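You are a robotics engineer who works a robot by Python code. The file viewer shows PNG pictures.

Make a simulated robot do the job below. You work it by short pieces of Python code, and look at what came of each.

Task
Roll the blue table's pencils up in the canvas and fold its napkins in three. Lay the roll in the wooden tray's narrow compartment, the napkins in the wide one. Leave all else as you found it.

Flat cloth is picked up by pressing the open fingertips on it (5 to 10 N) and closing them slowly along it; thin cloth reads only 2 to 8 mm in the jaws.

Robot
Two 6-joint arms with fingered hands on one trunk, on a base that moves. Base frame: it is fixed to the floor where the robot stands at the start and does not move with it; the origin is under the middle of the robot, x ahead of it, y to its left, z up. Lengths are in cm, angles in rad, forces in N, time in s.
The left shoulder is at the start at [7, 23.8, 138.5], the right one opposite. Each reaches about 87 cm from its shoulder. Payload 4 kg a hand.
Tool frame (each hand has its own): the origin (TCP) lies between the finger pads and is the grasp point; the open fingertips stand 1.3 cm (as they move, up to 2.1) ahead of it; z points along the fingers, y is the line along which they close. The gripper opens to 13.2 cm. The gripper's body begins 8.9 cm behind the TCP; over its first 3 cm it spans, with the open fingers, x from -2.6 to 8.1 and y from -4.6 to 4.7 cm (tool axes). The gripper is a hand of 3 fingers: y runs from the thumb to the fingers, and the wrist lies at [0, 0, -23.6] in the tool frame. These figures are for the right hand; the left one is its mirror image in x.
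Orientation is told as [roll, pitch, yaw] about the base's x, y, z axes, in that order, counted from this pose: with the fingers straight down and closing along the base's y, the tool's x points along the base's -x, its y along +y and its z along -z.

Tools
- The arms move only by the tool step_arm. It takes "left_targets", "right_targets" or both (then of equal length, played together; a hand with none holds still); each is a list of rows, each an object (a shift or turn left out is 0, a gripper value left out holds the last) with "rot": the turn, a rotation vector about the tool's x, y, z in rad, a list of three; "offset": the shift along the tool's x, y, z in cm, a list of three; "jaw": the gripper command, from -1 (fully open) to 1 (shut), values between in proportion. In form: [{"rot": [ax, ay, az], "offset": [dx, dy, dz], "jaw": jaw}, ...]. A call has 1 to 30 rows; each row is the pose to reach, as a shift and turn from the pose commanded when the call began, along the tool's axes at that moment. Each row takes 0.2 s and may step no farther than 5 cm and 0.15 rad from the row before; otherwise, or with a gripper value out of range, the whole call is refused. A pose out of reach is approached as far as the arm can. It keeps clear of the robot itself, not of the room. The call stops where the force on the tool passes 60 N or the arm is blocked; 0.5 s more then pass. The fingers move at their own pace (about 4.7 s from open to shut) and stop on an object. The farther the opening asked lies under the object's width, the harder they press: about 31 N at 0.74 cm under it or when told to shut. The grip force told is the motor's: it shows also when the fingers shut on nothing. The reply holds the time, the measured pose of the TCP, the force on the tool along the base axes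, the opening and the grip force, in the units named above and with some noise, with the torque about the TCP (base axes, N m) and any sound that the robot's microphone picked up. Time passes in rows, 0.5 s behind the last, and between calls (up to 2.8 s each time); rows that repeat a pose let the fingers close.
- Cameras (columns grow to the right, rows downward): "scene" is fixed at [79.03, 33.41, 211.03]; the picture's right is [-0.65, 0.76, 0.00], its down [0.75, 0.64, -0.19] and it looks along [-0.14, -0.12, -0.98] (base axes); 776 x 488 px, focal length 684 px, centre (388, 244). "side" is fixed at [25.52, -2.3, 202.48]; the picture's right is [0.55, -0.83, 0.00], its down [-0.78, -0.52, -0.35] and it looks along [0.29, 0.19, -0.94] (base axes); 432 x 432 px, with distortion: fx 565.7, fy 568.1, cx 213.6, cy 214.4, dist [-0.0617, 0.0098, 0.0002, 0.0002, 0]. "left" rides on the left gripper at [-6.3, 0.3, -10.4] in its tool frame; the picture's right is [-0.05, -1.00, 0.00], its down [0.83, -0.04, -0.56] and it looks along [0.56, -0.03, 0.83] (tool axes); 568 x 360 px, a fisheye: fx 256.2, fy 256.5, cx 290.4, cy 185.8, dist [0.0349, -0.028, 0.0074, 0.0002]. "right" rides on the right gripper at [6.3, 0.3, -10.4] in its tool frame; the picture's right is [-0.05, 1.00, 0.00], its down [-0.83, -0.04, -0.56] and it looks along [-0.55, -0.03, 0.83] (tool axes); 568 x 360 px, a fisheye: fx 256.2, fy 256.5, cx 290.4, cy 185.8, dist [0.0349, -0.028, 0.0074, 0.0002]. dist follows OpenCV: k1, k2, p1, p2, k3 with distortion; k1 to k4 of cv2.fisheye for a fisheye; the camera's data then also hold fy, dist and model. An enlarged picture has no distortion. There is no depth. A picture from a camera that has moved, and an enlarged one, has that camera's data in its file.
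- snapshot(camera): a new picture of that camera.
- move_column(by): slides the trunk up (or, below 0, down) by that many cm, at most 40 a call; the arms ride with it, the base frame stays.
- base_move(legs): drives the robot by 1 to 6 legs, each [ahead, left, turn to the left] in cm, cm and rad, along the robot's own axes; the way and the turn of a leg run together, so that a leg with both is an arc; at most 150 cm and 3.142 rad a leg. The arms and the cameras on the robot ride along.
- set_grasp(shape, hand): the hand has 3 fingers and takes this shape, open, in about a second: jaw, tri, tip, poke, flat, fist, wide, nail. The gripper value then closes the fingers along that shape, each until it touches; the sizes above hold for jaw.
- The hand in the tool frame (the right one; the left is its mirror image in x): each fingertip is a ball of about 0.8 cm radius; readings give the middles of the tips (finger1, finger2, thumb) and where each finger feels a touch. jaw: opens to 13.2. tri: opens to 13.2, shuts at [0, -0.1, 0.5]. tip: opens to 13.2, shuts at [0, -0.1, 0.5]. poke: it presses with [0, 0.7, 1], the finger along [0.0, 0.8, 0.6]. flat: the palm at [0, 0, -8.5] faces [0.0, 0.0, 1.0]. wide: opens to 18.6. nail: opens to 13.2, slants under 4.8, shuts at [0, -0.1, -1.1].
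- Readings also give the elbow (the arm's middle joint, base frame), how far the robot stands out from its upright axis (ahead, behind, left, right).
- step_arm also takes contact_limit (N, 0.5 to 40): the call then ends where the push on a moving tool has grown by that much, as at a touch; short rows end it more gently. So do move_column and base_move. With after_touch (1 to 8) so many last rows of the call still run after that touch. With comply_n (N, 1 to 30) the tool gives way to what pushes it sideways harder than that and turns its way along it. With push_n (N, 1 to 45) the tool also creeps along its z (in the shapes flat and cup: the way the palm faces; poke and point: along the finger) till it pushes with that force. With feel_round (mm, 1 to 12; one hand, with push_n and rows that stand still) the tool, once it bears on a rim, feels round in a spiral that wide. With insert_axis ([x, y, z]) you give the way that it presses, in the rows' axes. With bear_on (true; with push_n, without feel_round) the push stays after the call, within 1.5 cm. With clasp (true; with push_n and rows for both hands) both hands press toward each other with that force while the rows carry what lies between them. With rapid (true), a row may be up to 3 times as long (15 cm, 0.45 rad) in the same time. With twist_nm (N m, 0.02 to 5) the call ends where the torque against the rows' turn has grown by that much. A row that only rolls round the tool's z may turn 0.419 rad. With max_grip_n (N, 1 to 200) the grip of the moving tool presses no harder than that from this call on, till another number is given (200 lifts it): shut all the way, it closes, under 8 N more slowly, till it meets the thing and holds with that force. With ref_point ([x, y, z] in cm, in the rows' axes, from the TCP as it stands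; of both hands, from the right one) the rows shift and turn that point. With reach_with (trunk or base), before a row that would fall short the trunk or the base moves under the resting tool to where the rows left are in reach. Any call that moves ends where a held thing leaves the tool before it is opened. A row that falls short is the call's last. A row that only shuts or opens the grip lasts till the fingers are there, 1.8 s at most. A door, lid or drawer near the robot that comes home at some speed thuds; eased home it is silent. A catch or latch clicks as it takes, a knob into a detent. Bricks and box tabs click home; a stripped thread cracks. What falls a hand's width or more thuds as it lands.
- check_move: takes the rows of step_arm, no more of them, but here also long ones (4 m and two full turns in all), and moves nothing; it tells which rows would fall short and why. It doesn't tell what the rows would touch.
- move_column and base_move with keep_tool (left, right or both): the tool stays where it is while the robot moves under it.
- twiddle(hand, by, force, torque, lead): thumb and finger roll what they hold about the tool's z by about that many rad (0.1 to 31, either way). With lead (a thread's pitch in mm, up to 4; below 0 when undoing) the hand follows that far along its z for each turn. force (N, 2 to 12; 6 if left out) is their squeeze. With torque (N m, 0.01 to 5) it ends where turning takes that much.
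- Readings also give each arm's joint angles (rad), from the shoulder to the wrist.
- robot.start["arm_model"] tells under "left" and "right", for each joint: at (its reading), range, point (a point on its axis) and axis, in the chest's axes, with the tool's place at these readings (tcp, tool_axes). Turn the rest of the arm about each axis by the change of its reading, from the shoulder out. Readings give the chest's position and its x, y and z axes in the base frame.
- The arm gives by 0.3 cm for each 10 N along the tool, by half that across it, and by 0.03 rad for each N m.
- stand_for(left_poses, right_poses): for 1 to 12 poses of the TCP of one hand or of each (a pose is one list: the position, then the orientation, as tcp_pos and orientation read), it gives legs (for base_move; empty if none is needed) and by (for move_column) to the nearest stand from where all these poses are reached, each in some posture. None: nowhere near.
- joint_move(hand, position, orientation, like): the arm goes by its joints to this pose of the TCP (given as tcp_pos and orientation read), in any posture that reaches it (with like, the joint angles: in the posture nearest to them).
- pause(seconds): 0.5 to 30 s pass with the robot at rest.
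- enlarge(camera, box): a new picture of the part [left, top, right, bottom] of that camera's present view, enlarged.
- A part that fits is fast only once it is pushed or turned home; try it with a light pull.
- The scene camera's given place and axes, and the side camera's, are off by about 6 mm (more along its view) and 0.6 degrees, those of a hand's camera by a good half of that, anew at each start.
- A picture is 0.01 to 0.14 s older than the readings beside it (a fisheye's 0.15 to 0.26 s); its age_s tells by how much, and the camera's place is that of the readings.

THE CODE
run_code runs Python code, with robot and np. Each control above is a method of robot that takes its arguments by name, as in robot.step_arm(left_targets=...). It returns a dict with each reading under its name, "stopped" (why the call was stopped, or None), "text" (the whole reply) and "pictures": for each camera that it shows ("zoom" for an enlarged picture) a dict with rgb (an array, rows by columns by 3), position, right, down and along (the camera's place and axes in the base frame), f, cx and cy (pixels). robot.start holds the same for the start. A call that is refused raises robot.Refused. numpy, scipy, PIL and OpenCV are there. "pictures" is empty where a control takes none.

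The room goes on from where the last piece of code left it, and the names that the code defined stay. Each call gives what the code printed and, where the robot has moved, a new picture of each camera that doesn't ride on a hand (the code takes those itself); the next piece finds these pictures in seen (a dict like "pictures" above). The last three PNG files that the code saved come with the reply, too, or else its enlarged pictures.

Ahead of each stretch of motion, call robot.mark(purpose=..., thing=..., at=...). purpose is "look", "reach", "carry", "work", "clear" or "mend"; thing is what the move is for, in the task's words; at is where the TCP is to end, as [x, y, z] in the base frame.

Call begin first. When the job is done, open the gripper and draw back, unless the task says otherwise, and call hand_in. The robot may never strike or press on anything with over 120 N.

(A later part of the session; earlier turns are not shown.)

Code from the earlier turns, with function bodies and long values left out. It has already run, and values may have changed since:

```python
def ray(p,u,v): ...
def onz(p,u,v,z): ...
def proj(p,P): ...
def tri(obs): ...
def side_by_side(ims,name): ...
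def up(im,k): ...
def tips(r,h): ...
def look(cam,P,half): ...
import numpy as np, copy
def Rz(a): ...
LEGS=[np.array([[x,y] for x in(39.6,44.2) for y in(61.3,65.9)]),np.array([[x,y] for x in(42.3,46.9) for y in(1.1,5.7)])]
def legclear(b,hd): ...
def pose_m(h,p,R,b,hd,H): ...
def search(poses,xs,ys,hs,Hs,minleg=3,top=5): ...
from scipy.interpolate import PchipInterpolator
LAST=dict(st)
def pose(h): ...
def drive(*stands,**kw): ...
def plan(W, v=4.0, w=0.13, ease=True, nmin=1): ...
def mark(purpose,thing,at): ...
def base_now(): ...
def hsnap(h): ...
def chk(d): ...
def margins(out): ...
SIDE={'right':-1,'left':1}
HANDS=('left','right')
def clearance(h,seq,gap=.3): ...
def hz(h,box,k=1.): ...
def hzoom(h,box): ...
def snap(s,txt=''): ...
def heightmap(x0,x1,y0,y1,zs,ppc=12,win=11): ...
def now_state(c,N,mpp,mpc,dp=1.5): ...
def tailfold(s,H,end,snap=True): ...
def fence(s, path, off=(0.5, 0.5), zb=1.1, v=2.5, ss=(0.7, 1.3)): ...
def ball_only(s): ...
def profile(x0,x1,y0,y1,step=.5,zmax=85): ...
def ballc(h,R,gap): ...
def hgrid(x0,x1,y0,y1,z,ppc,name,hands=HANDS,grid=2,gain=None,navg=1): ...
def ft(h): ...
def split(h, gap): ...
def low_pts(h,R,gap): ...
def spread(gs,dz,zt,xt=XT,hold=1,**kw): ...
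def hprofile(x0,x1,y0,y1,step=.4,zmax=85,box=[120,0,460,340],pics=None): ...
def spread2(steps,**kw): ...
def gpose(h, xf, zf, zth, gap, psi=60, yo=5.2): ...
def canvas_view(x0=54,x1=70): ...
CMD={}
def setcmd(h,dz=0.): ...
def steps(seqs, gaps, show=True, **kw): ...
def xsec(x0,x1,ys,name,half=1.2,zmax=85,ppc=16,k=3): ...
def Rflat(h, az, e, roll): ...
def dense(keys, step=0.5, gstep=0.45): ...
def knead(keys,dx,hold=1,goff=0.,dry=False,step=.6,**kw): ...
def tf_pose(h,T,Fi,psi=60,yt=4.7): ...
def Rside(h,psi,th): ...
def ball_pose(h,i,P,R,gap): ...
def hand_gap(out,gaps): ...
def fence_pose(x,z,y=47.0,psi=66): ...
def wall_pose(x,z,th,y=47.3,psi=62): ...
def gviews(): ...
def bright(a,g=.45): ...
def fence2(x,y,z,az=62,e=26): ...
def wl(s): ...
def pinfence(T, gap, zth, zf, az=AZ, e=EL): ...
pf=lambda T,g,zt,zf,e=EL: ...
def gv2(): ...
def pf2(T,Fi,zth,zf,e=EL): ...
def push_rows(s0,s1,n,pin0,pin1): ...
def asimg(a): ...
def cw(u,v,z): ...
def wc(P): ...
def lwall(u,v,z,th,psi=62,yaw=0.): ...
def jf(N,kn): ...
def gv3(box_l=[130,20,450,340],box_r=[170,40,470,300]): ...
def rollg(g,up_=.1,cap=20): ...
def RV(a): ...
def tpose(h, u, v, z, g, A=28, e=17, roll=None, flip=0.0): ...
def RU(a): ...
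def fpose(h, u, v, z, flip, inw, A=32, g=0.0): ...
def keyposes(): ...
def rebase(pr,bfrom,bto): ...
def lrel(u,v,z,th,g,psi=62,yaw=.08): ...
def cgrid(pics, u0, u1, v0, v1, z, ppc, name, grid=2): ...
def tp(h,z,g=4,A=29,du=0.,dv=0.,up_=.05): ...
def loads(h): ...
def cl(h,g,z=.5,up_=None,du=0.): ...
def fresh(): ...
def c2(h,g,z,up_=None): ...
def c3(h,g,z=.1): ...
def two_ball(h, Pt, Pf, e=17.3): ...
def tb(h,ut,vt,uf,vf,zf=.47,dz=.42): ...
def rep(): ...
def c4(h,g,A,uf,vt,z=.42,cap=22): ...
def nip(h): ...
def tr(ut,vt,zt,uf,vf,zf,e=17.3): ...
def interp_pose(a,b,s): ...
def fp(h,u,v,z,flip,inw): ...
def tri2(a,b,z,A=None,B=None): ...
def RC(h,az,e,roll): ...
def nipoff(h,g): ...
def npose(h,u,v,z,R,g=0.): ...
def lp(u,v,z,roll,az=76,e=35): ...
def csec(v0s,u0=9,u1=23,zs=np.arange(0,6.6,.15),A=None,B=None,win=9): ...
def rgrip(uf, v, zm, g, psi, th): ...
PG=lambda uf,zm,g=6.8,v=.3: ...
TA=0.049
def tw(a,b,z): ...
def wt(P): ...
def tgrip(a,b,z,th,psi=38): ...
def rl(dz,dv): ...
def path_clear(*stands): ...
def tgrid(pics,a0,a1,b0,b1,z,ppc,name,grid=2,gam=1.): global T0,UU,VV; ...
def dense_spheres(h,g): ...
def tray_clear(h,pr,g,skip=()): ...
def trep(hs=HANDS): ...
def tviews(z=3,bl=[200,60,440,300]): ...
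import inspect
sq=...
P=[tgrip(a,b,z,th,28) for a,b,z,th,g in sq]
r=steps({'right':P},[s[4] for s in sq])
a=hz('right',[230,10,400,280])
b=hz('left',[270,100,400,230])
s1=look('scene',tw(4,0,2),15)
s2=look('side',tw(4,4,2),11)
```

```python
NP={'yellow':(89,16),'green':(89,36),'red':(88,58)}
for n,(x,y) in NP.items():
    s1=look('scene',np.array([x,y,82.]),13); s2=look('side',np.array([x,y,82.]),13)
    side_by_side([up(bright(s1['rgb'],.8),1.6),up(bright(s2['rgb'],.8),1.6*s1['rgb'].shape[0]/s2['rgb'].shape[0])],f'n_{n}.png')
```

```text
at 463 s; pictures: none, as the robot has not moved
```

View /workdir/runs/start0/n_yellow.png

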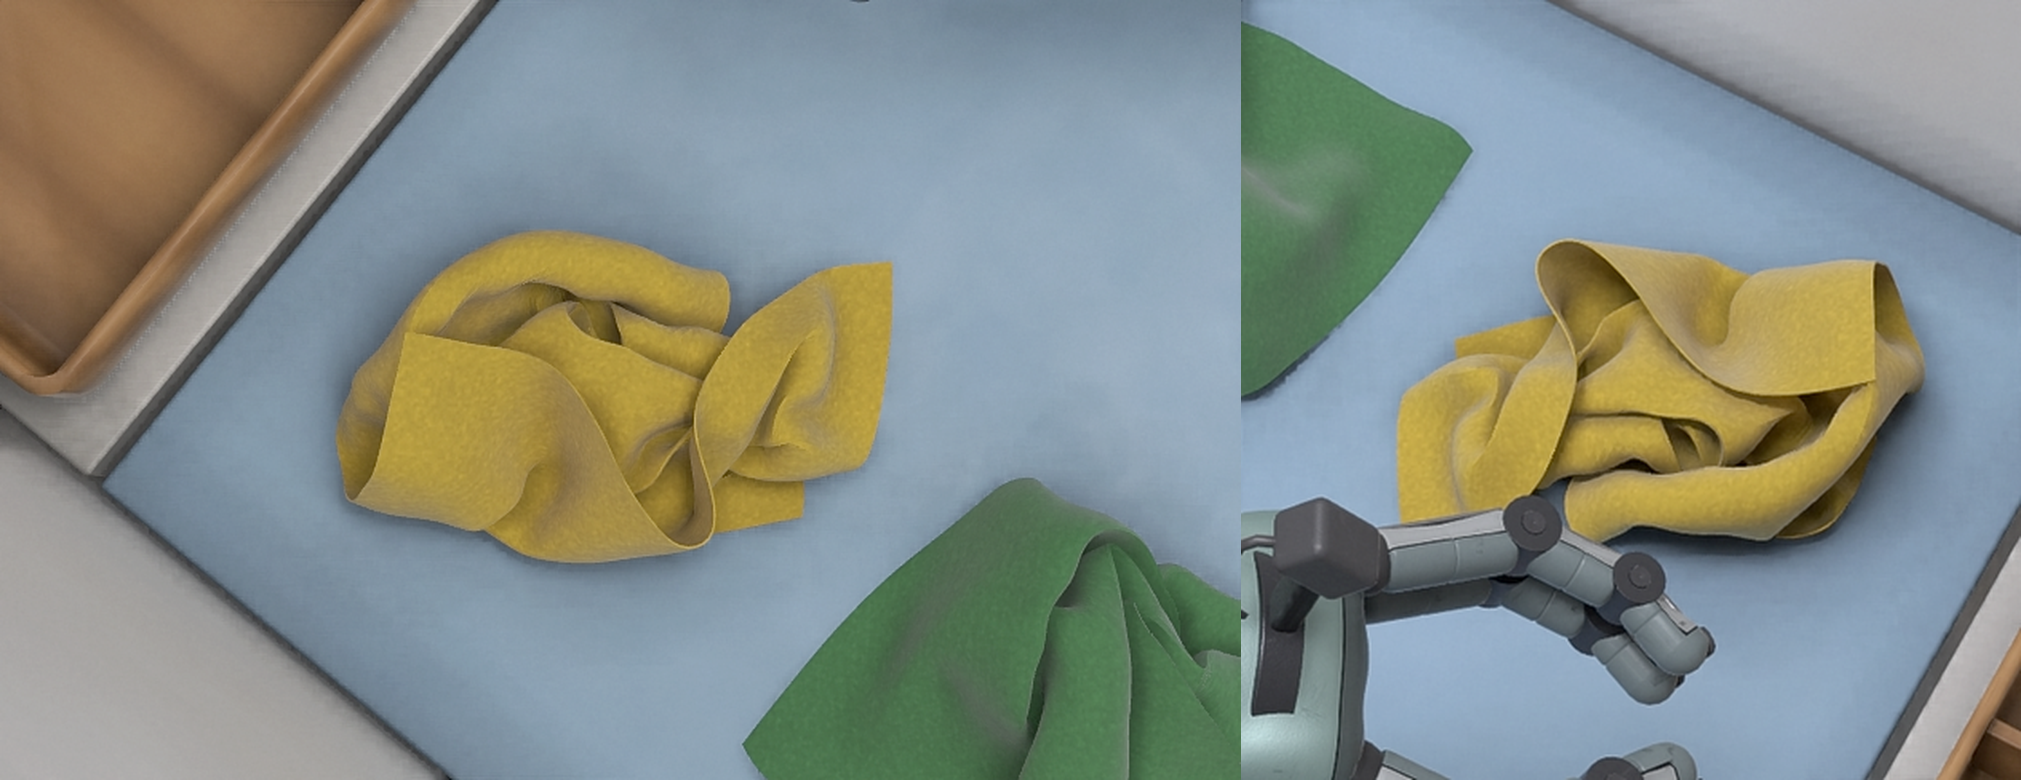

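View /workdir/runs/start0/n_green.png

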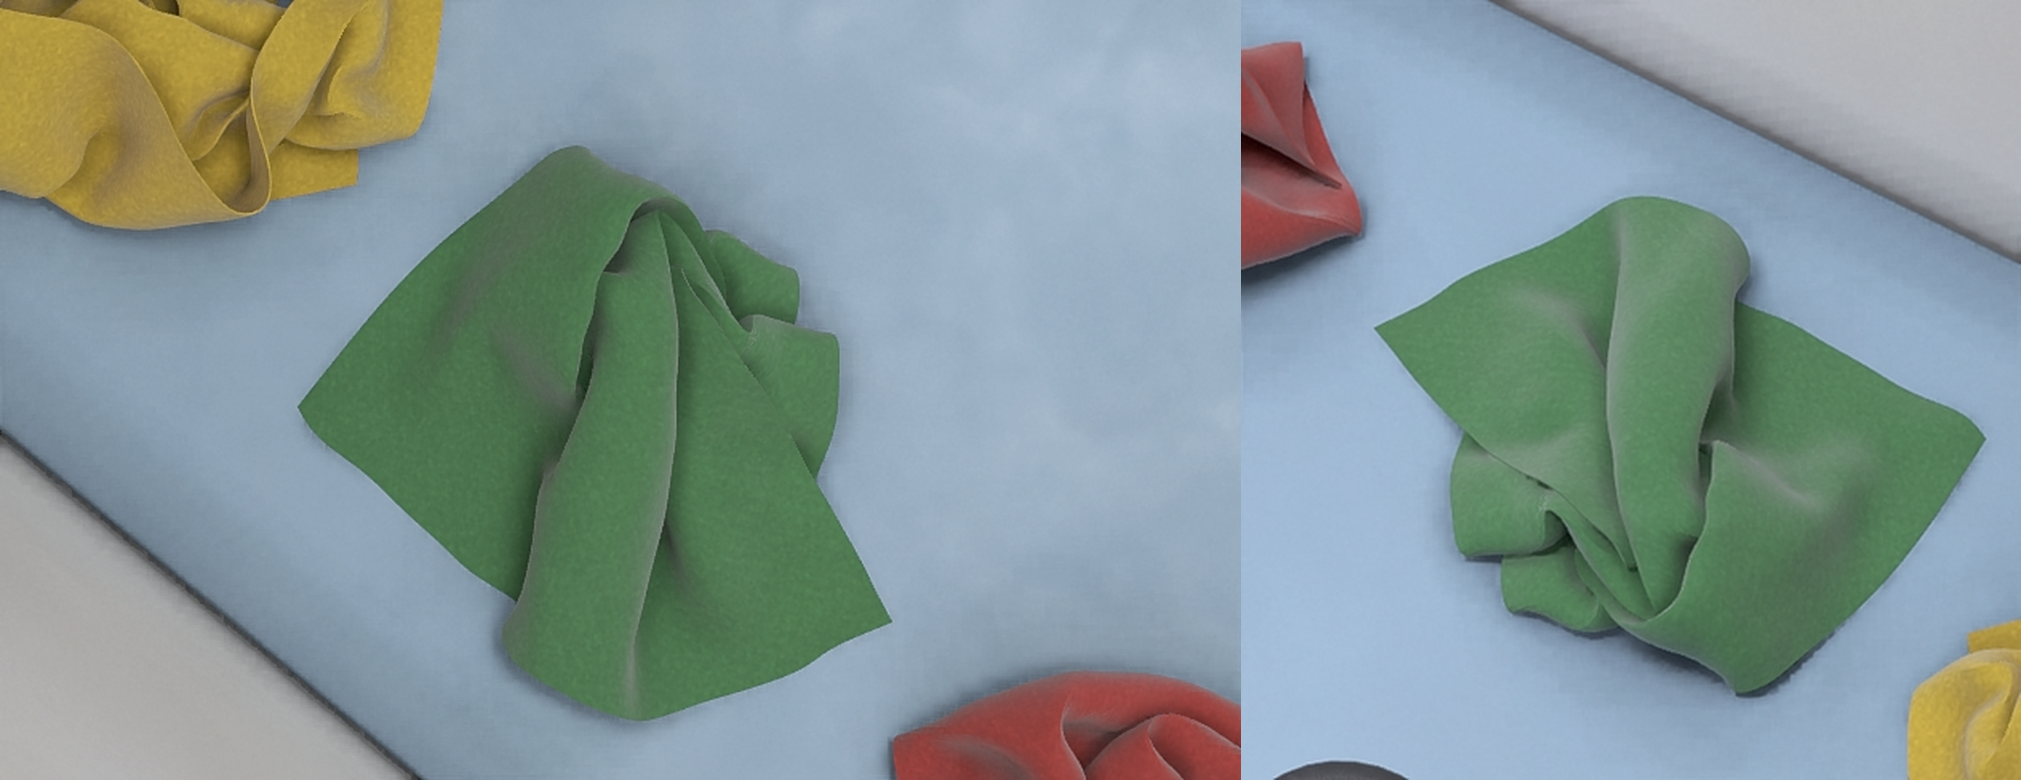

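View /workdir/runs/start0/n_red.png

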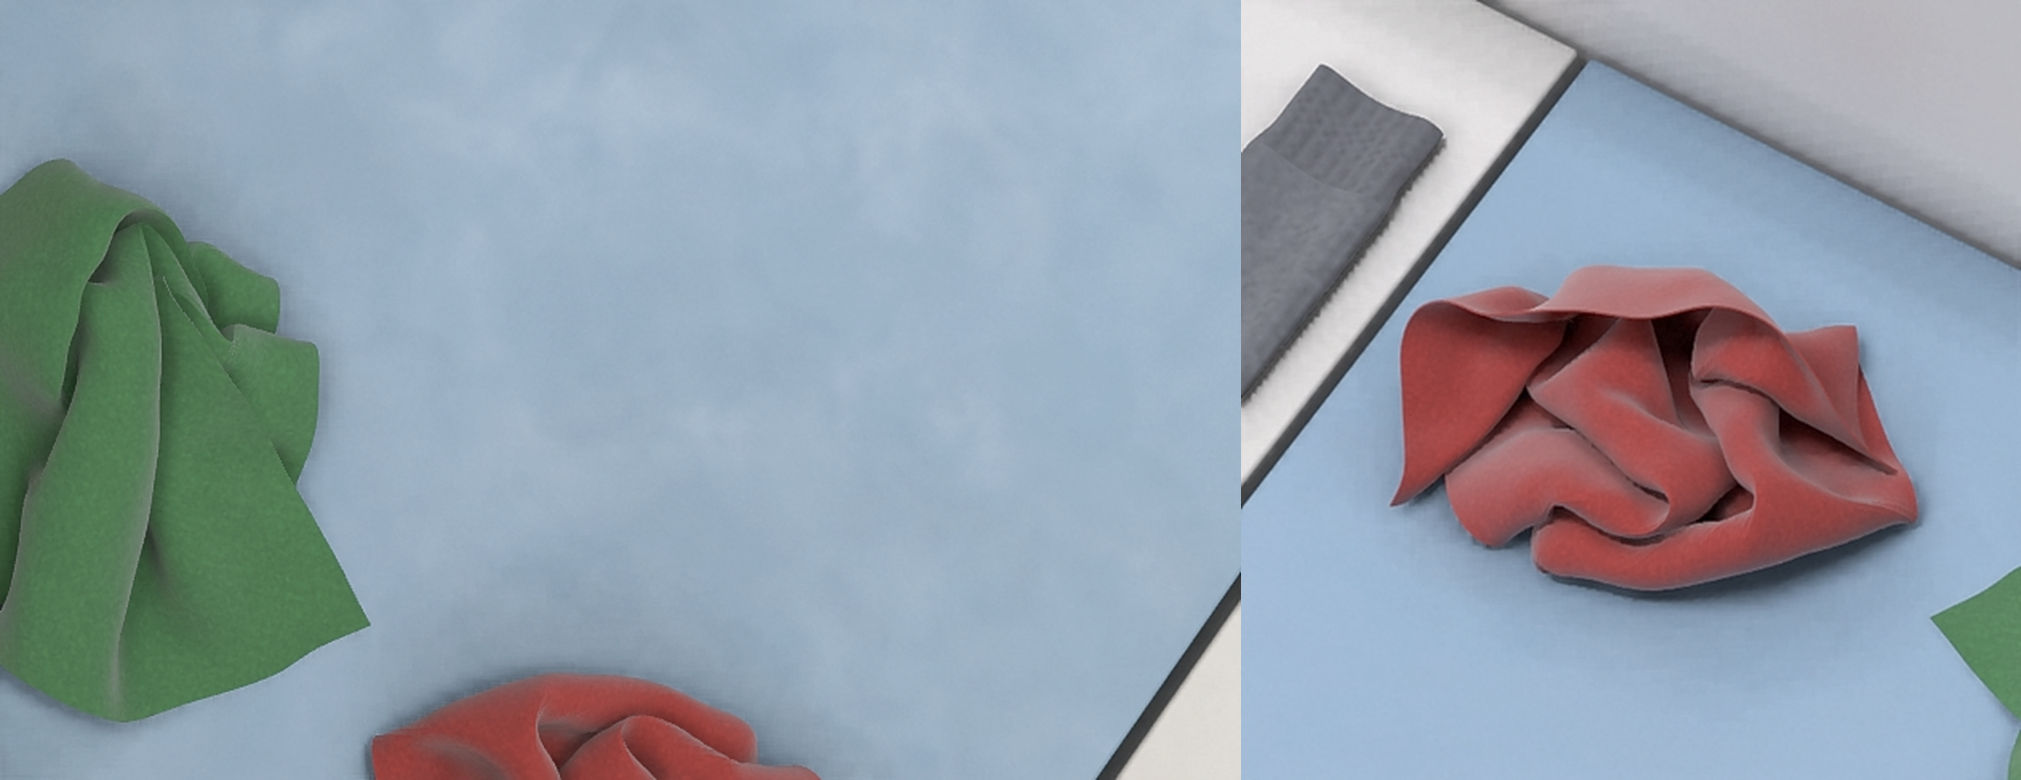

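```python
ys1=look('scene',np.array([89,14,83.]),9); ys2=look('side',np.array([89,14,83.]),9)
print(ys1['rgb'].shape, ys2['rgb'].shape)
side_by_side([up(bright(ys1['rgb'],.8),1.6),up(bright(ys2['rgb'],.8),1.6)],'h1.png')
r_=hsnap('right'); l_=hsnap('left')
side_by_side([up(bright(r_['rgb'],.8),1.6),up(bright(l_['rgb'],.8),1.6)],'h2.png')
```

```text
(488, 776, 3) (432, 432, 3)
at 463 s; pictures: h1.png, h2.png
```

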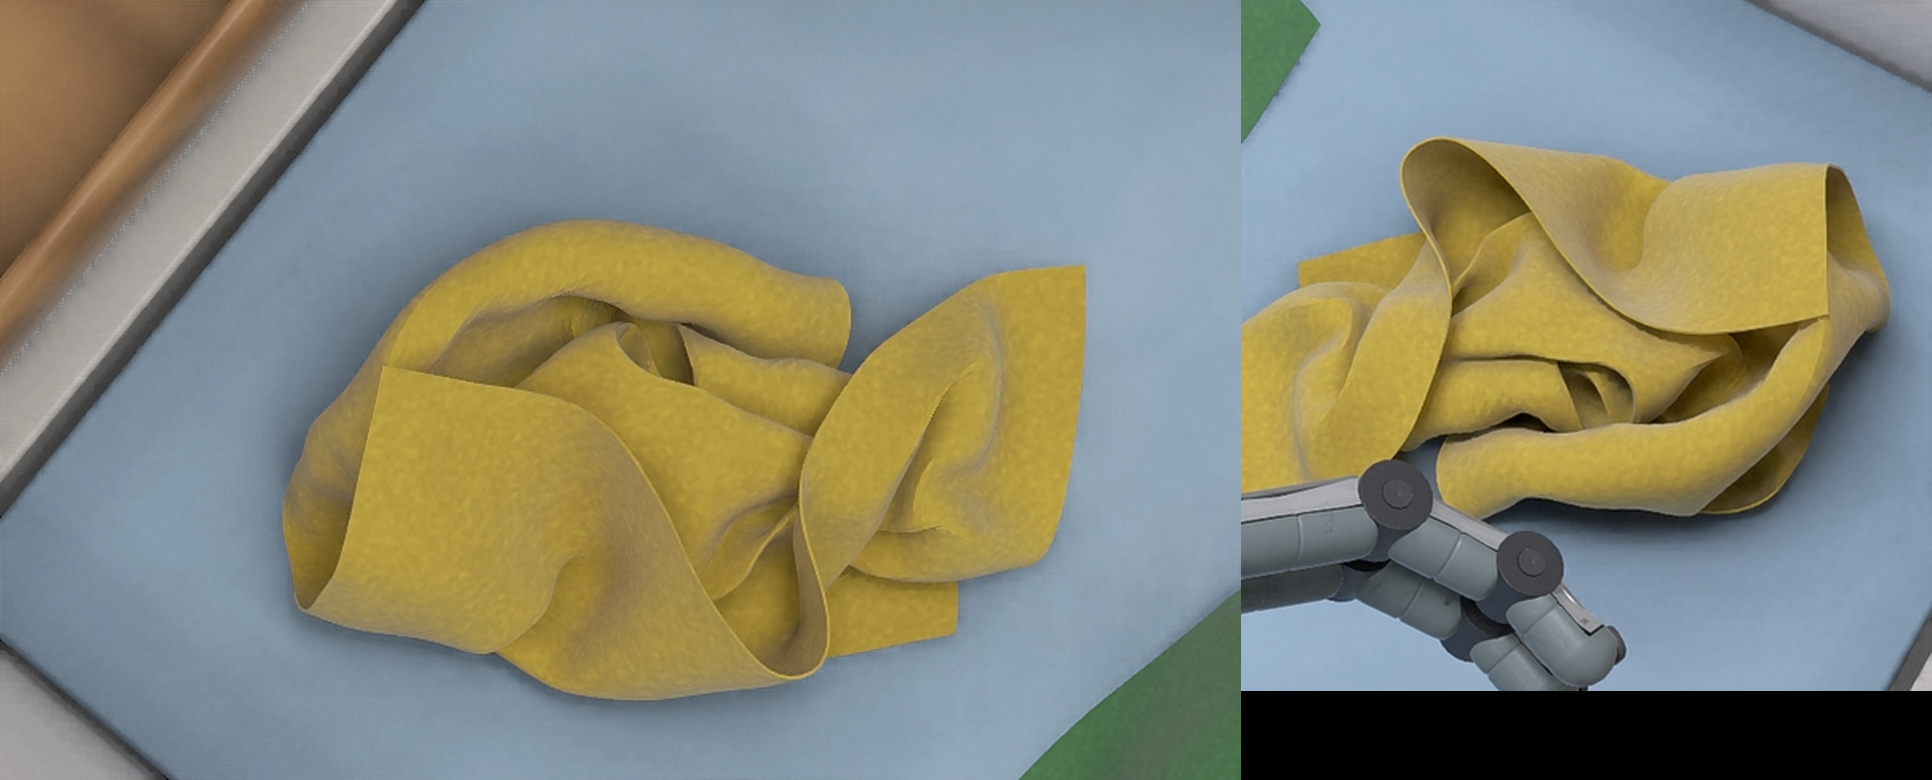

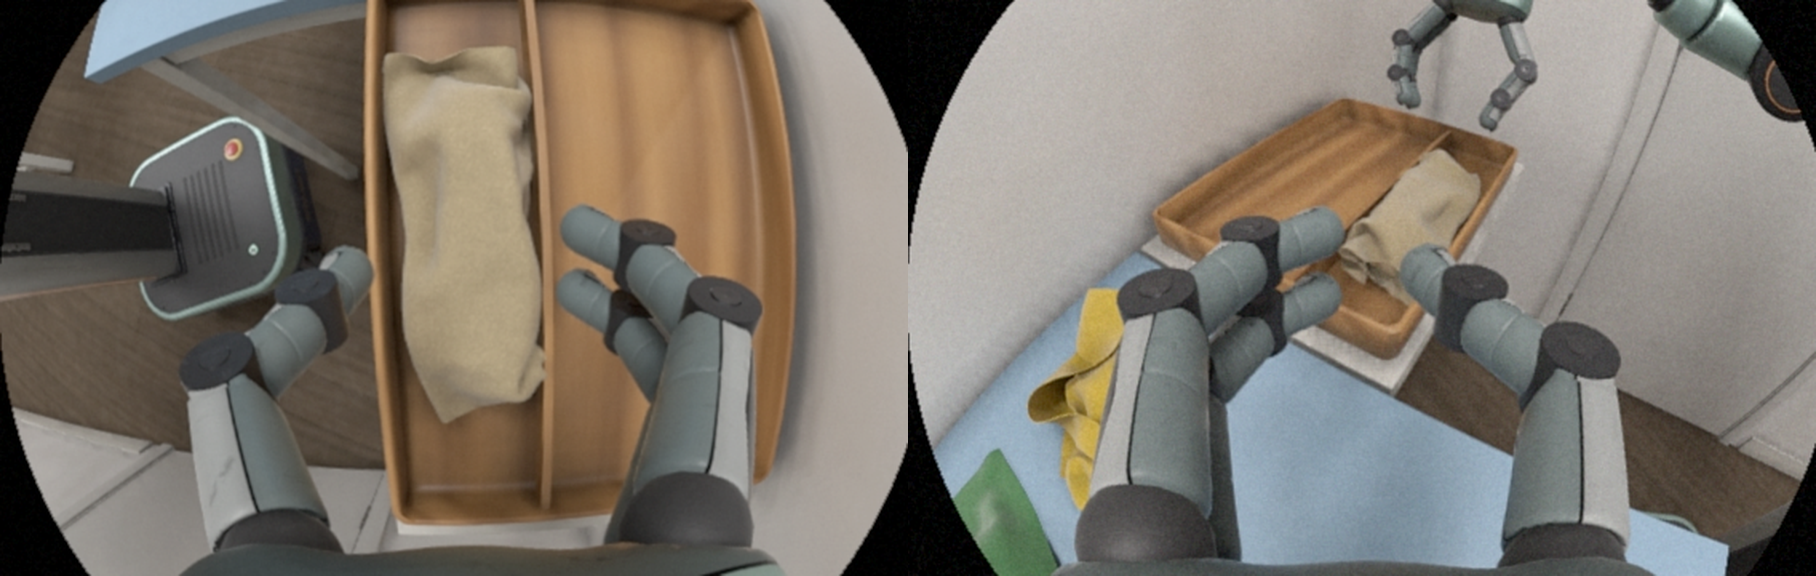

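```python
def curve3(pa,A,pb,B,n=200):
    # match polyline A (picture pa) with polyline B (picture pb), both in the same order, by least ray distance (dynamic programming)
    from scipy.interpolate import splprep, splev
    def dense(P,n):
        P=np.array(P,float); t=np.r_[0,np.cumsum(np.linalg.norm(np.diff(P,axis=0),axis=1))]; return PchipInterpolator(t,P)(np.linspace(0,t[-1],n))
    A=dense(A,n//4); B=dense(B,n)
    ra=[ray(pa,*x) for x in A]; rb=[ray(pb,*x) for x in B]
    C=np.zeros((len(A),len(B))); PP=np.zeros((len(A),len(B),3))
    ob=rb[0][0]; Db=np.array([d for _,d in rb])
    for i,(o,d) in enumerate(ra):
        w=o-ob; bb=Db@d; dd=w@d; e=Db@w; den=1-bb**2; s=(bb*e-dd)/den; t=(e-bb*dd)/den
        P1=o+s[:,None]*d; P2=ob+t[:,None]*Db; C[i]=np.linalg.norm(P1-P2,axis=1); PP[i]=(P1+P2)/2
    D=np.full(C.shape,1e9); D[0]=C[0]+np.arange(len(B))*.01; bk=np.zeros(C.shape,int)
    for i in range(1,len(A)):
        step=np.linalg.norm(PP[i][:,None]-PP[i-1][None],axis=2); M=D[i-1][None]+.15*step**2; M[np.triu_indices(len(B),1)]=1e9
        bk[i]=M.argmin(1); D[i]=M.min(1)+C[i]
    j=int((D[-1]+np.arange(len(B))[::-1]*.01).argmin()); out=[]
    for i in range(len(A)-1,-1,-1): out.append(np.r_[PP[i,j],C[i,j]]); j=bk[i,j]
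    return np.array(out[::-1])
k=1.6; S=lambda L:[(x/k,y/k) for x,y in L]; D_=lambda L:[((x-1241)/k,y/k) for x,y in L]
print('C1',tri([(ys1,384/k,367/k),(ys2,(1827-1241)/k,315/k)]))
print('bend',tri([(ys1,305/k,608/k),(ys2,(1829-1241)/k,165/k)]))
print('C3',tri([(ys1,956/k,634/k),(ys2,(1298-1241)/k,263/k)]))
E=curve3(ys1,S([(384,367),(470,382),(560,397),(610,432),(650,485),(690,560),(730,628),(760,665),(795,678),(822,660),(829,620),(815,560),(800,500),(812,440),(850,375)]),
 ys2,D_([(1827,315),(1750,328),(1680,333),(1620,315),(1570,260),(1520,195),(1475,150),(1440,138),(1408,150),(1403,185),(1425,235),(1447,275),(1450,320),(1435,385),(1408,445)]))
print(E[::3].round(1), np.linalg.norm(np.diff(E[:,:3],axis=0),axis=1).sum())
print('C2',onz(ys1,1085/k,266/k,80.3), onz(ys1,1000/k,272/k,80.8),onz(ys1,1035/k,563/k,80.5))
print('roll',tri([(ys1,848/k,300/k),(ys2,(1438-1241)/k,460/k)]))
```

```text
C1 (array([91.18 ,  9.134, 85.495]), [0.0, 0.0])
bend (array([96.373, 11.28 , 83.53 ]), [0.24, 0.24])
C3 (array([87.576, 22.415, 80.385]), [0.01, 0.01])
[[91.2  9.1 85.5  0. ]
 [90.6 10.1 84.9  0. ]
 [90.  11.1 84.5  0. ]
 [89.4 12.1 84.3  0. ]
 [89.1 13.2 84.1  0. ]
 [89.2 14.5 84.   0. ]
 [89.4 15.8 84.7  0. ]
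 [89.8 17.  85.   0. ]
 [90.2 18.2 85.3  0. ]
 [90.5 19.3 85.2  0. ]
 [90.5 20.5 84.7  0. ]
 [89.5 20.7 84.2  0. ]
 [88.6 19.9 84.2  0. ]
 [88.  18.9 84.3  0. ]
 [87.2 17.9 84.1  0. ]
 [86.2 17.3 83.7  0. ]
 [85.  17.  83.2  0. ]] 21.067946795763458
C2 [79.268 19.076 80.3  ] [80.663 17.708 80.8  ] [85.164 22.751 80.5  ]
roll (array([83.353, 15.773, 82.965]), [0.05, 0.05])
at 463 s; pictures: none, as the robot has not moved
```

```python
def tg(h,a,b,z,th,psi):
    R=Rz(TA)@Rside(h,psi,th); return tw(a,b,z)-R@np.array([0,0,.4]),R
def foldposes(th,psi):
    L=[]
    for a,z in [(22,28),(12,18),(22,10),(12,3)]:
        L+=[(h,*tg(h,a,SIDE[h]*12.7,z,th,psi)) for h in HANDS]
    return L
for th,psi in [(15,30),(30,30),(30,45),(45,35)]:
    print(th,psi,search(foldposes(th,psi),[22,24,26,28,30,32],[-21,-22,-23,-24,-25],[-.05,0,.045,.1],[126,131.5,136],minleg=2.5,top=3))
TS=(28,-24,.045)
for b in [(26,-23,.045),(28,-24,.045),(28,-24,0.),(30,-25,.045)]:
    print(b,legclear(b[:2],b[2]),[path_clear(v,b) for v in [(16,-21,.1),(17,-22,.08),(18,-23,.05)]],path_clear(b))
print(LEGS)
for nm,p,R in [('C1 az-22',(92,10.5,85),Rflat('left',-22,28,70)),('C1 az-45',(92,10.5,85),Rflat('left',-45,28,70)),('loop',(90,20,84),Rflat('left',0,55,0)),('loop',(90,20,84),Rflat('left',0,80,0))]:
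    print(nm,[round(pose_m('left',p,R,b[:2],b[2],131.5),2) for b in [(26,-23,.045),(28,-24,.045),(30,-25,.045)]])
for x in (66,70,74,78):
  for zA in (112,118,124):
    b=TS; print(x,zA,[[round(pose_m(h,(x,-22,z),Rflat(h,az,e,0),b[:2],b[2],131.5),2) for az,e,z in [(90,30,zA),(60,30,zA),(45,20,zA),(90,0,zA-27),(60,0,zA-27),(60,-20,zA-27),(45,0,zA-27)]] for h in ['left']])
```

```text
15 30 [(np.float64(0.118), 26, -25, 0.045, 131.5, 2.6), (np.float64(0.118), 26, -25, 0.045, 126, 2.6), (np.float64(0.099), 26, -24, 0, 126, 2.6)]
30 30 [(np.float64(0.114), 22, -25, 0.045, 131.5, 2.7), (np.float64(0.109), 22, -25, 0.045, 126, 2.7), (np.float64(0.091), 22, -24, 0, 126, 2.6)]
30 45 [(np.float64(0.188), 26, -25, 0.045, 126, 2.6), (np.float64(0.175), 28, -25, 0.045, 131.5, 2.7), (np.float64(0.172), 28, -25, 0.045, 126, 2.7)]
45 35 [(np.float64(0.112), 22, -25, 0.045, 126, 2.7), (np.float64(0.108), 22, -25, 0.045, 131.5, 2.7), (np.float64(0.091), 24, -25, 0.045, 126, 2.5)]
(26, -23, 0.045) 0.6354202540459042 [0.0, 0.0, 0.5] 0.0
(28, -24, 0.045) 1.7243775529690701 [0.0, 0.0, 0.6] 0.0
(28, -24, 0.0) 2.6000000000000014 [0.0, 0.0, 0.7] 0.0
(30, -25, 0.045) 2.8133348518922325 [0.0, 0.0, 0.7] 0.0
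[array([[39.6, 61.3],
       [39.6, 65.9],
       [44.2, 61.3],
       [44.2, 65.9]]), array([[42.3,  1.1],
       [42.3,  5.7],
       [46.9,  1.1],
       [46.9,  5.7]])]
C1 az-22 [np.float64(0.16), np.float64(0.18), np.float64(0.21)]
C1 az-45 [np.float64(0.06), np.float64(0.06), np.float64(0.06)]
loop [np.float64(0.55), np.float64(0.58), np.float64(0.61)]
loop [np.float64(0.25), np.float64(0.35), np.float64(0.42)]
66 112 [[np.float64(-0.03), np.float64(-0.43), np.float64(-1.07), np.float64(0.17), np.float64(0.1), np.float64(0.09), np.float64(0.01)]]
66 118 [[np.float64(-0.1), np.float64(-0.51), -1, np.float64(0.17), np.float64(0.09), np.float64(0.08), np.float64(-0.03)]]
66 124 [[np.float64(-0.14), np.float64(-0.45), -1, np.float64(0.17), np.float64(0.07), np.float64(0.06), np.float64(-0.1)]]
70 112 [[np.float64(0.02), np.float64(-0.29), np.float64(-0.67), np.float64(0.16), np.float64(0.1), np.float64(0.09), np.float64(0.01)]]
70 118 [[np.float64(-0.05), np.float64(-0.33), np.float64(-0.92), np.float64(0.16), np.float64(0.09), np.float64(0.08), np.float64(-0.03)]]
70 124 [[np.float64(-0.09), np.float64(-0.26), np.float64(-1.04), np.float64(0.16), np.float64(0.07), np.float64(0.06), np.float64(-0.08)]]
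74 112 [[np.float64(0.06), np.float64(-0.2), np.float64(-0.46), np.float64(0.19), np.float64(0.1), np.float64(0.09), np.float64(0.02)]]
74 118 [[np.float64(-0.0), np.float64(-0.2), np.float64(-0.57), np.float64(0.16), np.float64(0.09), np.float64(0.08), np.float64(-0.02)]]
74 124 [[np.float64(-0.04), np.float64(-0.14), np.float64(-0.61), np.float64(0.16), np.float64(0.08), np.float64(0.07), np.float64(-0.06)]]
78 112 [[np.float64(0.11), np.float64(-0.12), np.float64(-0.33), np.float64(-1.02), np.float64(0.1), np.float64(-1.0), np.float64(0.02)]]
78 118 [[np.float64(0.05), np.float64(-0.11), np.float64(-0.39), np.float64(0.19), np.float64(0.09), np.float64(0.08), np.float64(-0.01)]]
78 124 [[np.float64(0.0), np.float64(-0.05), np.float64(-0.39), np.float64(0.18), np.float64(0.08), np.float64(0.07), np.float64(-0.05)]]
at 463 s; pictures: none, as the robot has not moved
```

```python
TS=(26,-25.3,.045); via=(15.5,-23.5,.06)
print(path_clear(via,TS), [round(pose_m('left',*pose('left'),b[:2],b[2],131.5),2) for b in (via,TS)])
print(rebase(pose('right'),base_now(),TS)[0])
assert path_clear(via,TS)>1.5
mark('reach','yellow napkin',pose('left')[0])
r=drive(via,TS,keep_tool='left')
for h in HANDS: setcmd(h)
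print(r['stopped'])
```

```text
1.5 [np.float64(0.6), np.float64(0.8)]
[ 86.676 -48.535  92.91 ]
Traceback (most recent call last):
  File "code203", line 4, in <module>
    assert path_clear(via,TS)>1.5
           ^^^^^^^^^^^^^^^^^^^^^^
AssertionError
at 463 s; pictures: none, as the robot has not moved
```

```python
for via in [(14,-24,.06),(14,-25,.05),(14.5,-25,.045),(13,-22,.1)]: print(via,path_clear(via),path_clear(via,TS))
via=(14,-25,.05)
assert path_clear(via,TS)>2.3
mark('reach','yellow napkin',pose('left')[0])
r=drive(via,TS,keep_tool='left')
for h in HANDS: setcmd(h)
print(r['stopped'])
```

```text
(14, -24, 0.06) 4.0 1.9
(14, -25, 0.05) 4.0 2.6
(14.5, -25, 0.045) 4.0 2.7
(13, -22, 0.1) 4.0 0.7
l [71.73, 8.15, 96.96] [-0.016, -1.33, -1.005] F [-1.8, -0.1, -0.5] gap 1.79 grip 0.1
r [86.16, -49.04, 92.96] [0.002, 0.485, -1.749] F [0.0, 0.2, -0.2] gap 5.95 grip 0.1
base [25.73, -25.52, 0.034] chest [25.97, -25.29, 131.52]
None
at 470 s; pictures: scene, side
```

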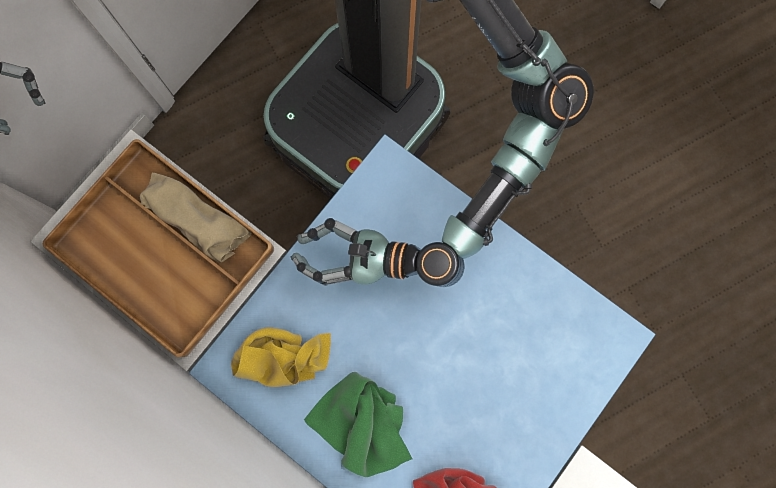

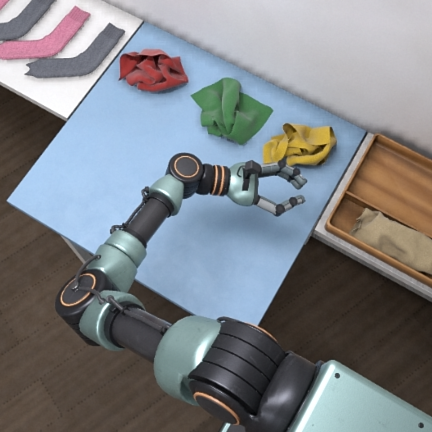

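```python
C1=np.array([91.18,9.13,85.5])
RL=Rflat('left',-30,25,60); pL=C1-RL[:,2]*6+[0,0,1.0]
RR=Rflat('right',75,5,0); pR=np.array([73,-37,97.])
W={'left':[(np.array([79,6.5,93.]),Rflat('left',14,20,30)),(pL,RL)],'right':[interp_pose(CMD['right'],(pR,RR),.5),(pR,RR)]}
out,kn=plan({h:[CMD[h]]+W[h] for h in W},4,.13); print(len(out['left']),margins(out)); print(clearance('left',out['left'],3)[:,0].round(1), pL, pR-23.6*RR[:,2])
print(chk(out)['text'][:500])
```

```text
13 {'left': (0.04, 12, 0.02, [0.04, -0.12, 0.0, 1.59, -0.85, -0.69, 1.34]), 'right': (0.25, 0, 0.0, [-0.06, 0.38, 0.0, 1.64, 1.85, -1.25, 0.04])}
[14.6 14.1 13.7 13.2 12.3 11.5 10.6  9.8  9.   8.1  7.3  6.4  5.9] [86.471  6.411 89.036] [ 66.915 -59.709  99.057]
every row is in reach
left fingertips at the last pose, as now bent (base frame): [[87.7, 6.8, 90.7], [86.2, 8.4, 89.7], [86.6, 5.4, 87.5]]
right fingertips at the last pose, as now bent (base frame): [[76.7, -37.4, 98.1], [76.7, -37.6, 95.7], [69.3, -35.6, 96.9]]
at 470 s; pictures: scene, side
```

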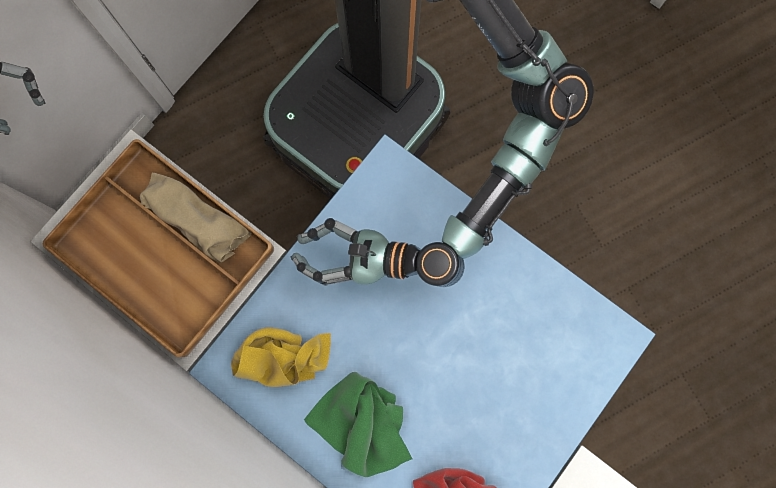

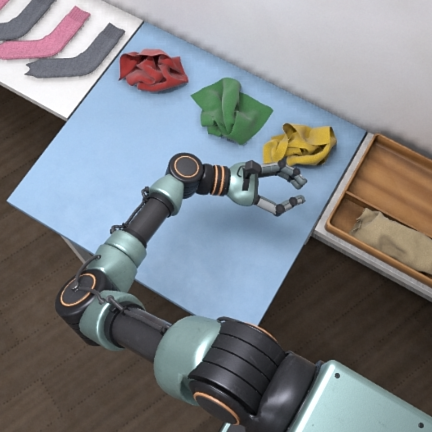

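```python
def flow(W,gaps=None,v=4,w=.13,ease=True,nmin=1,check=True,show=False,**kw):
    # W: waypoints after the last commanded pose; gaps: {hand: gap or (g0,g1) or list}
    out,kn=plan({h:[CMD[h]]+W[h] for h in W},v,w,ease,nmin); m=margins(out); N=len(out[list(W)[0]])
    if check and any(x[0]<=0 or x[2]>.1 for x in m.values()): raise RuntimeError(str(m))
    G={}
    for h in W:
        g=None if gaps is None else gaps.get(h)
        G[h]=[None]*N if g is None else list(g(N,kn)) if callable(g) else list(np.linspace(*g,N+1)[1:]) if isinstance(g,tuple) else [g]*N
    cuts=np.linspace(0,N,int(np.ceil(N/30))+1).round().astype(int)
    for a,b in zip(cuts[:-1],cuts[1:]):
        r=steps({h:out[h][a:b] for h in W},{h:G[h][a:b] for h in W},show=show,**kw)
        if r.get('stopped'): print('STOPPED',r['stopped']); break
    print(N,'rows',{h:x[:3] for h,x in m.items()}); brep(list(W)); return r
def brep(hs=HANDS):
    for h in hs: print(h,LAST.get('stopped'),'tcp',LAST[h+'_tcp_pos'],'gap',LAST[h+'_finger_gap'],'grip',LAST[h+'_gripper_force'],'tips',tips(LAST,h).round(1).tolist(),'F',LAST[h+'_ft_force'])
def hlook(h,P,half):
    p=hsnap(h); u,v=proj(p,np.array(P,float)); d=np.linalg.norm(np.array(P)-p['position']); s=max(half/d*256,24)
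    H,Wd=p['rgb'].shape[:2]; return hzoom(h,[int(max(0,u-s)),int(max(0,v-s)),int(min(Wd,u+s)),int(min(H,v+s))])
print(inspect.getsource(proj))
mark('reach','yellow napkin',pL)
r=flow(W,{'left':3.0,'right':4.0})
a=hlook('left',C1,7); b=hlook('right',C1,8)
side_by_side([up(bright(a['rgb'],.8),1.5),up(bright(b['rgb'],.8),1.5)],'h1.png')
```

```text
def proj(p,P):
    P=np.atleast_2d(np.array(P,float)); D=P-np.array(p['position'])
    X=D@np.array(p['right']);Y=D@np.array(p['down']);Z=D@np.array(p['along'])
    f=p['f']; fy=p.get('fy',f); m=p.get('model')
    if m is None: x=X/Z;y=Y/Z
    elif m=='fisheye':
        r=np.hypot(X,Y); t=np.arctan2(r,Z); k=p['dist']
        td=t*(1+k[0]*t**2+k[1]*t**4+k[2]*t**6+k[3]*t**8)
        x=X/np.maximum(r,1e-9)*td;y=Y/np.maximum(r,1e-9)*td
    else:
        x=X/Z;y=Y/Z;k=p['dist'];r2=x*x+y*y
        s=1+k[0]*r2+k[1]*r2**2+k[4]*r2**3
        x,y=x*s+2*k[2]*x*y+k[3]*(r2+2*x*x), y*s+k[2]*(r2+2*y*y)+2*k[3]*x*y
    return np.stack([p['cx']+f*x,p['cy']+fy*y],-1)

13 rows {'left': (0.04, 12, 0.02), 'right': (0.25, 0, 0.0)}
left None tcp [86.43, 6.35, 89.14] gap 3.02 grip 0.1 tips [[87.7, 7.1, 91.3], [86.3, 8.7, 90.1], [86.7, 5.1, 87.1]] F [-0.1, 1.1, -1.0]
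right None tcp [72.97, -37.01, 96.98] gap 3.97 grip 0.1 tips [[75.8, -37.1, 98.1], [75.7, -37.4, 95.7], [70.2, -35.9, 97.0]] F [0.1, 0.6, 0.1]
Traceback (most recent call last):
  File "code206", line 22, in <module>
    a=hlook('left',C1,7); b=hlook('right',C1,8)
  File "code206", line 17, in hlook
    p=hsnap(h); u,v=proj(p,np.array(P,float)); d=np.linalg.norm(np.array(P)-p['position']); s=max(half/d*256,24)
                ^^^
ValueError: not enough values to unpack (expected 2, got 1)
at 474 s; pictures: scene, side
```

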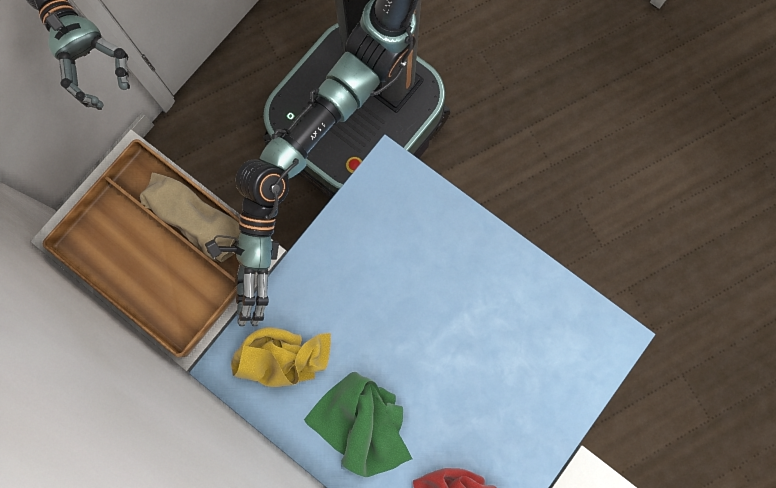

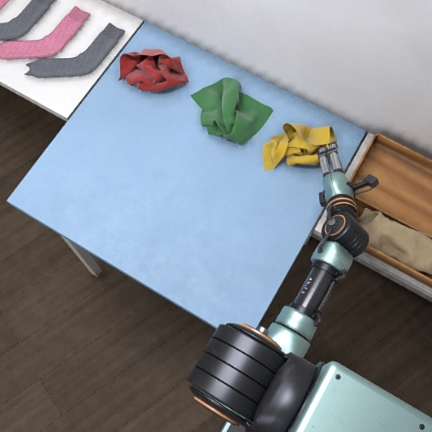

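```python
def hlook(h,P,half):
    p=hsnap(h); u,v=proj(p,np.array(P,float))[0]; d=np.linalg.norm(np.array(P)-p['position']); s=max(half/d*256,24)
    H,Wd=p['rgb'].shape[:2]; return hzoom(h,[int(max(0,u-s)),int(max(0,v-s)),int(min(Wd,u+s)),int(min(H,v+s))])
a=hlook('left',C1,8); b=hlook('right',C1+[0,2,-2],8)
print(a['rgb'].shape,b['rgb'].shape)
side_by_side([up(bright(a['rgb'],.8),1.5),up(bright(b['rgb'],.8),1.5)],'h1.png')
```

```text
(568, 568, 3) (568, 568, 3)
at 474 s; pictures: h1.png
```

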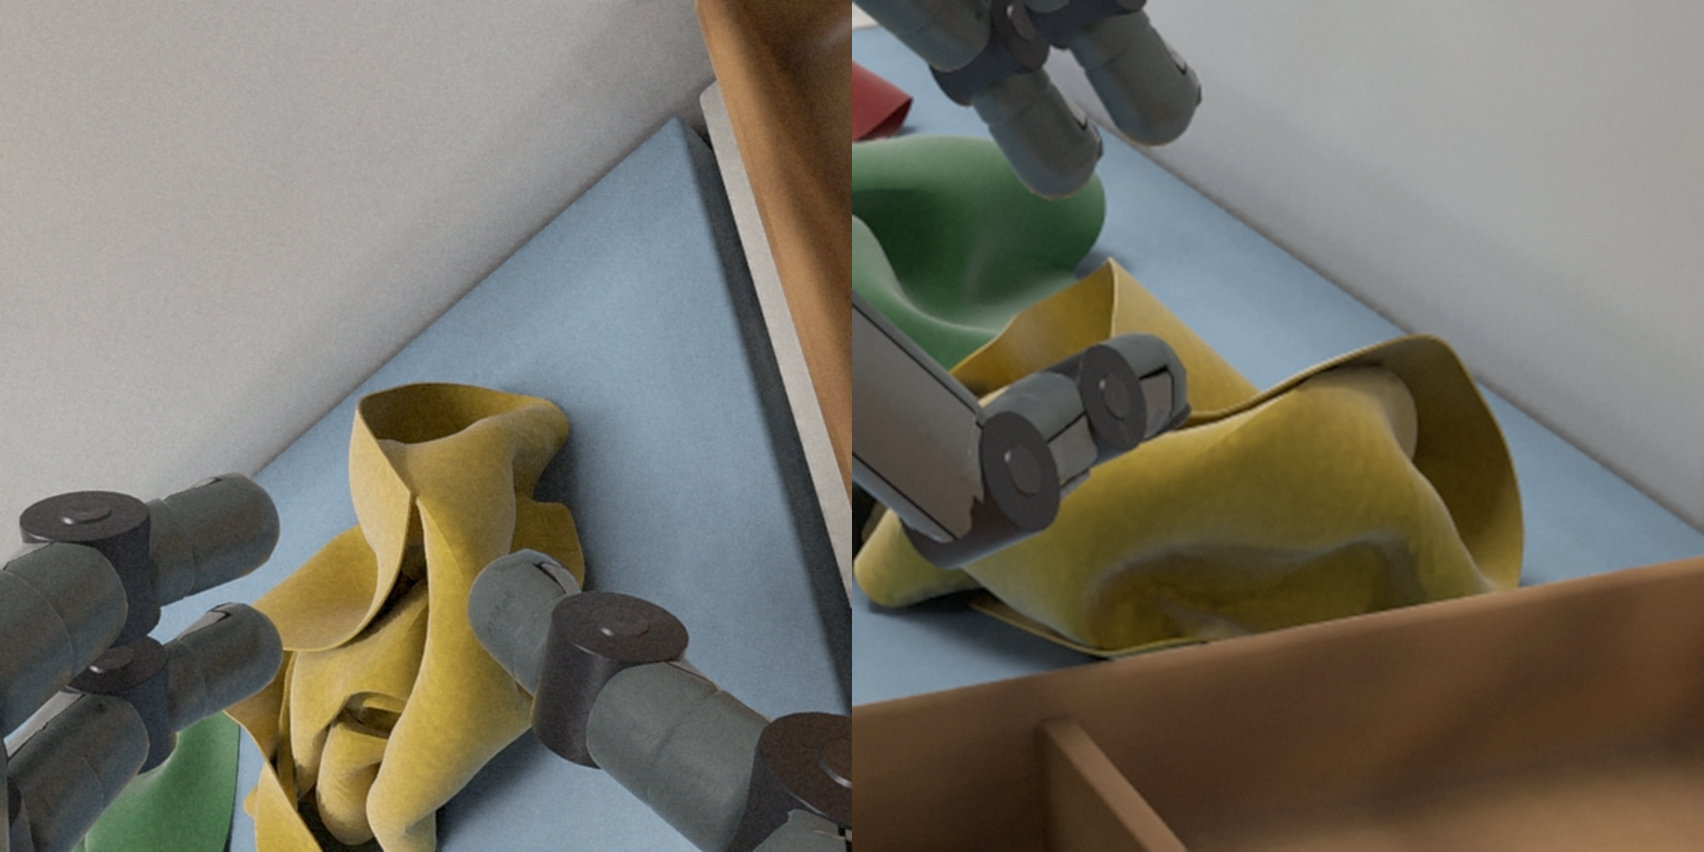

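```python
k=1.5
A_=lambda L:[(x/k,y/k) for x,y in L]; B_=lambda L:[((x-852)/k,y/k) for x,y in L]
print('C1',tri([(a,412/k,495/k),(ys1,384/1.6,367/1.6),(ys2,(1827-1241)/1.6,315/1.6)]), proj(b,C1)*k+[852,0], proj(a,C1)*k)
E1=curve3(a,A_([(412,495),(385,455),(362,420),(358,402),(380,388),(420,383),(480,388),(530,396)]),ys1,[(x/1.6,y/1.6) for x,y in [(384,367),(368,440),(352,510),(338,570),(318,600),(303,608),(293,580),(284,520)]])
print(E1[::4].round(1))
print(proj(b,E1[::4,:3])*k+[852,0])
zs=np.arange(80,87,.15); Hm,Sc,_=heightmap(78,98,6,24,zs,ppc=14,win=9)
np.set_printoptions(linewidth=220)
```

```text
C1 (array([91.104,  9.165, 85.513]), [0.14, 0.08, 0.07]) [[1308.178  384.925]] [[413.636 485.228]]
[[91.1  9.2 85.5  0.2]
 [91.5  9.4 85.7  0. ]
 [92.2  9.8 85.7  0. ]
 [92.9 10.2 85.8  0. ]
 [93.8 10.7 85.7  0. ]
 [95.  11.2 85.2  0. ]
 [95.7 11.3 84.2  0. ]
 [96.1 11.2 83.5  0. ]
 [96.4 11.  82.7  0. ]
 [96.6 10.8 81.9  0. ]
 [96.8 10.7 81.   0. ]
 [97.  10.5 80.2  0. ]
 [97.1 10.3 79.3  0. ]]
[[1302.601  385.779]
 [1317.732  367.395]
 [1344.553  356.257]
 [1372.729  343.346]
 [1405.474  335.44 ]
 [1447.361  345.898]
 [1479.196  386.326]
 [1496.91   424.096]
 [1509.564  462.851]
 [1520.664  502.912]
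 [1528.879  543.737]
 [1537.79   585.6  ]
 [1544.969  628.635]]
at 474 s; pictures: 904_zoom.png, 905_zoom.png
```

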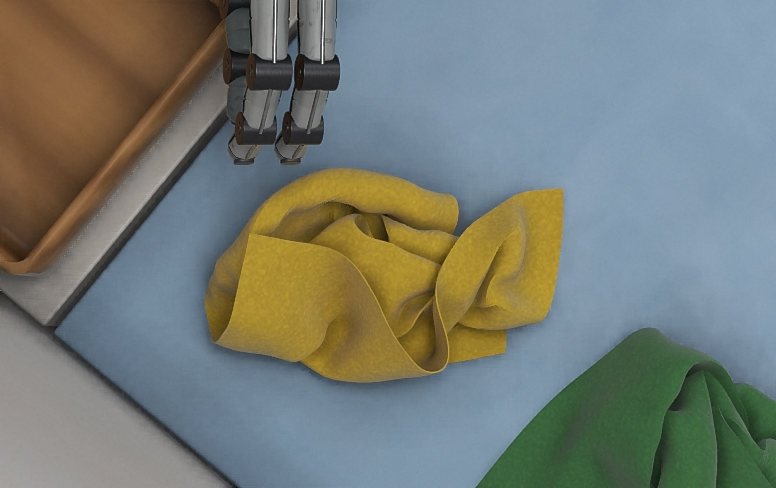

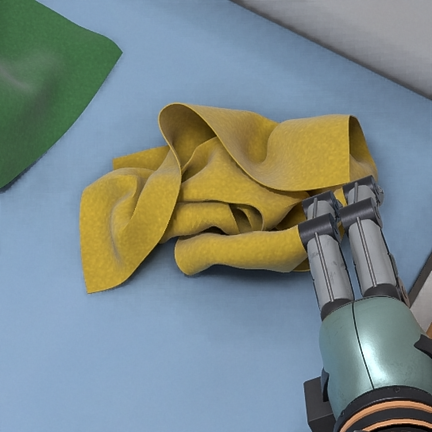

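```python
def at_thumb(h,P,R,g): return np.array(P,float)-R@np.array([0,-g/2-.85,.42]),R
RL=Rflat('left',-38,28,72); g=3.0
Wl=[at_thumb('left',P,RL,g) for P in [(89.8,7.5,86.6),(90.75,8.1,86.0),(90.9,8.2,84.3)]]
out,kn=plan({'left':[CMD['left']]+Wl},[2.5,1.2,.8],.1); print(len(out['left']),margins(out),clearance('left',out['left'],g)[:,0].min(), tray_clear('left',Wl[-1],g))
S_=dense_spheres('left',g); P_=Wl[-1][0]+S_[:,:3]@RL.T; print(np.c_[P_,S_[:,3]][np.argsort(P_[:,2]-S_[:,3])[:8]].round(1))
mark('reach','yellow napkin',Wl[-1][0])
r=flow({'left':Wl},{'left':g},v=[2.5,1.2,.8],w=.1)
def two(P,half=7,hr=7,name='h1.png'):
    a=hlook('left',P,half); b=hlook('right',P,hr)
    side_by_side([up(bright(a['rgb'],.8),1.5),up(bright(b['rgb'],.8),1.5)],name); return a,b
a,b=two(C1,6,6)
def fix2(P,half,name='h2.png',k=1.3):
    s1=look('scene',np.array(P,float),half); s2=look('side',np.array(P,float),half)
    side_by_side([up(bright(s1['rgb'],.8),k),up(bright(s2['rgb'],.8),k)],name); return s1,s2
s1,s2=fix2(C1,7)
```

```text
7 {'left': (0.05, 0, 0.01, [0.27, -0.08, 0.0, 1.27, -0.96, -0.77, 1.37])} 3.2288242168907573 (2.25, 'lend', 11)
[[89.6  6.8 84.2  1. ]
 [88.9  6.  84.2  1. ]
 [88.1  5.2 84.3  1. ]
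 [87.4  4.5 84.4  1. ]
 [90.3  7.5 84.3  0.9]
 [91.   8.3 84.3  0.8]
 [91.5  8.6 83.8  0.3]
 [82.5  3.1 87.7  1.2]]
7 rows {'left': (0.05, 0, 0.01)}
left None tcp [90.94, 9.11, 86.52] gap 3.02 grip 0.0 tips [[92.5, 9.7, 88.6], [90.8, 11.3, 87.8], [90.9, 8.1, 84.3]] F [0.1, 1.1, -1.0]
at 476 s; pictures: scene, side, h1.png, h2.png
```

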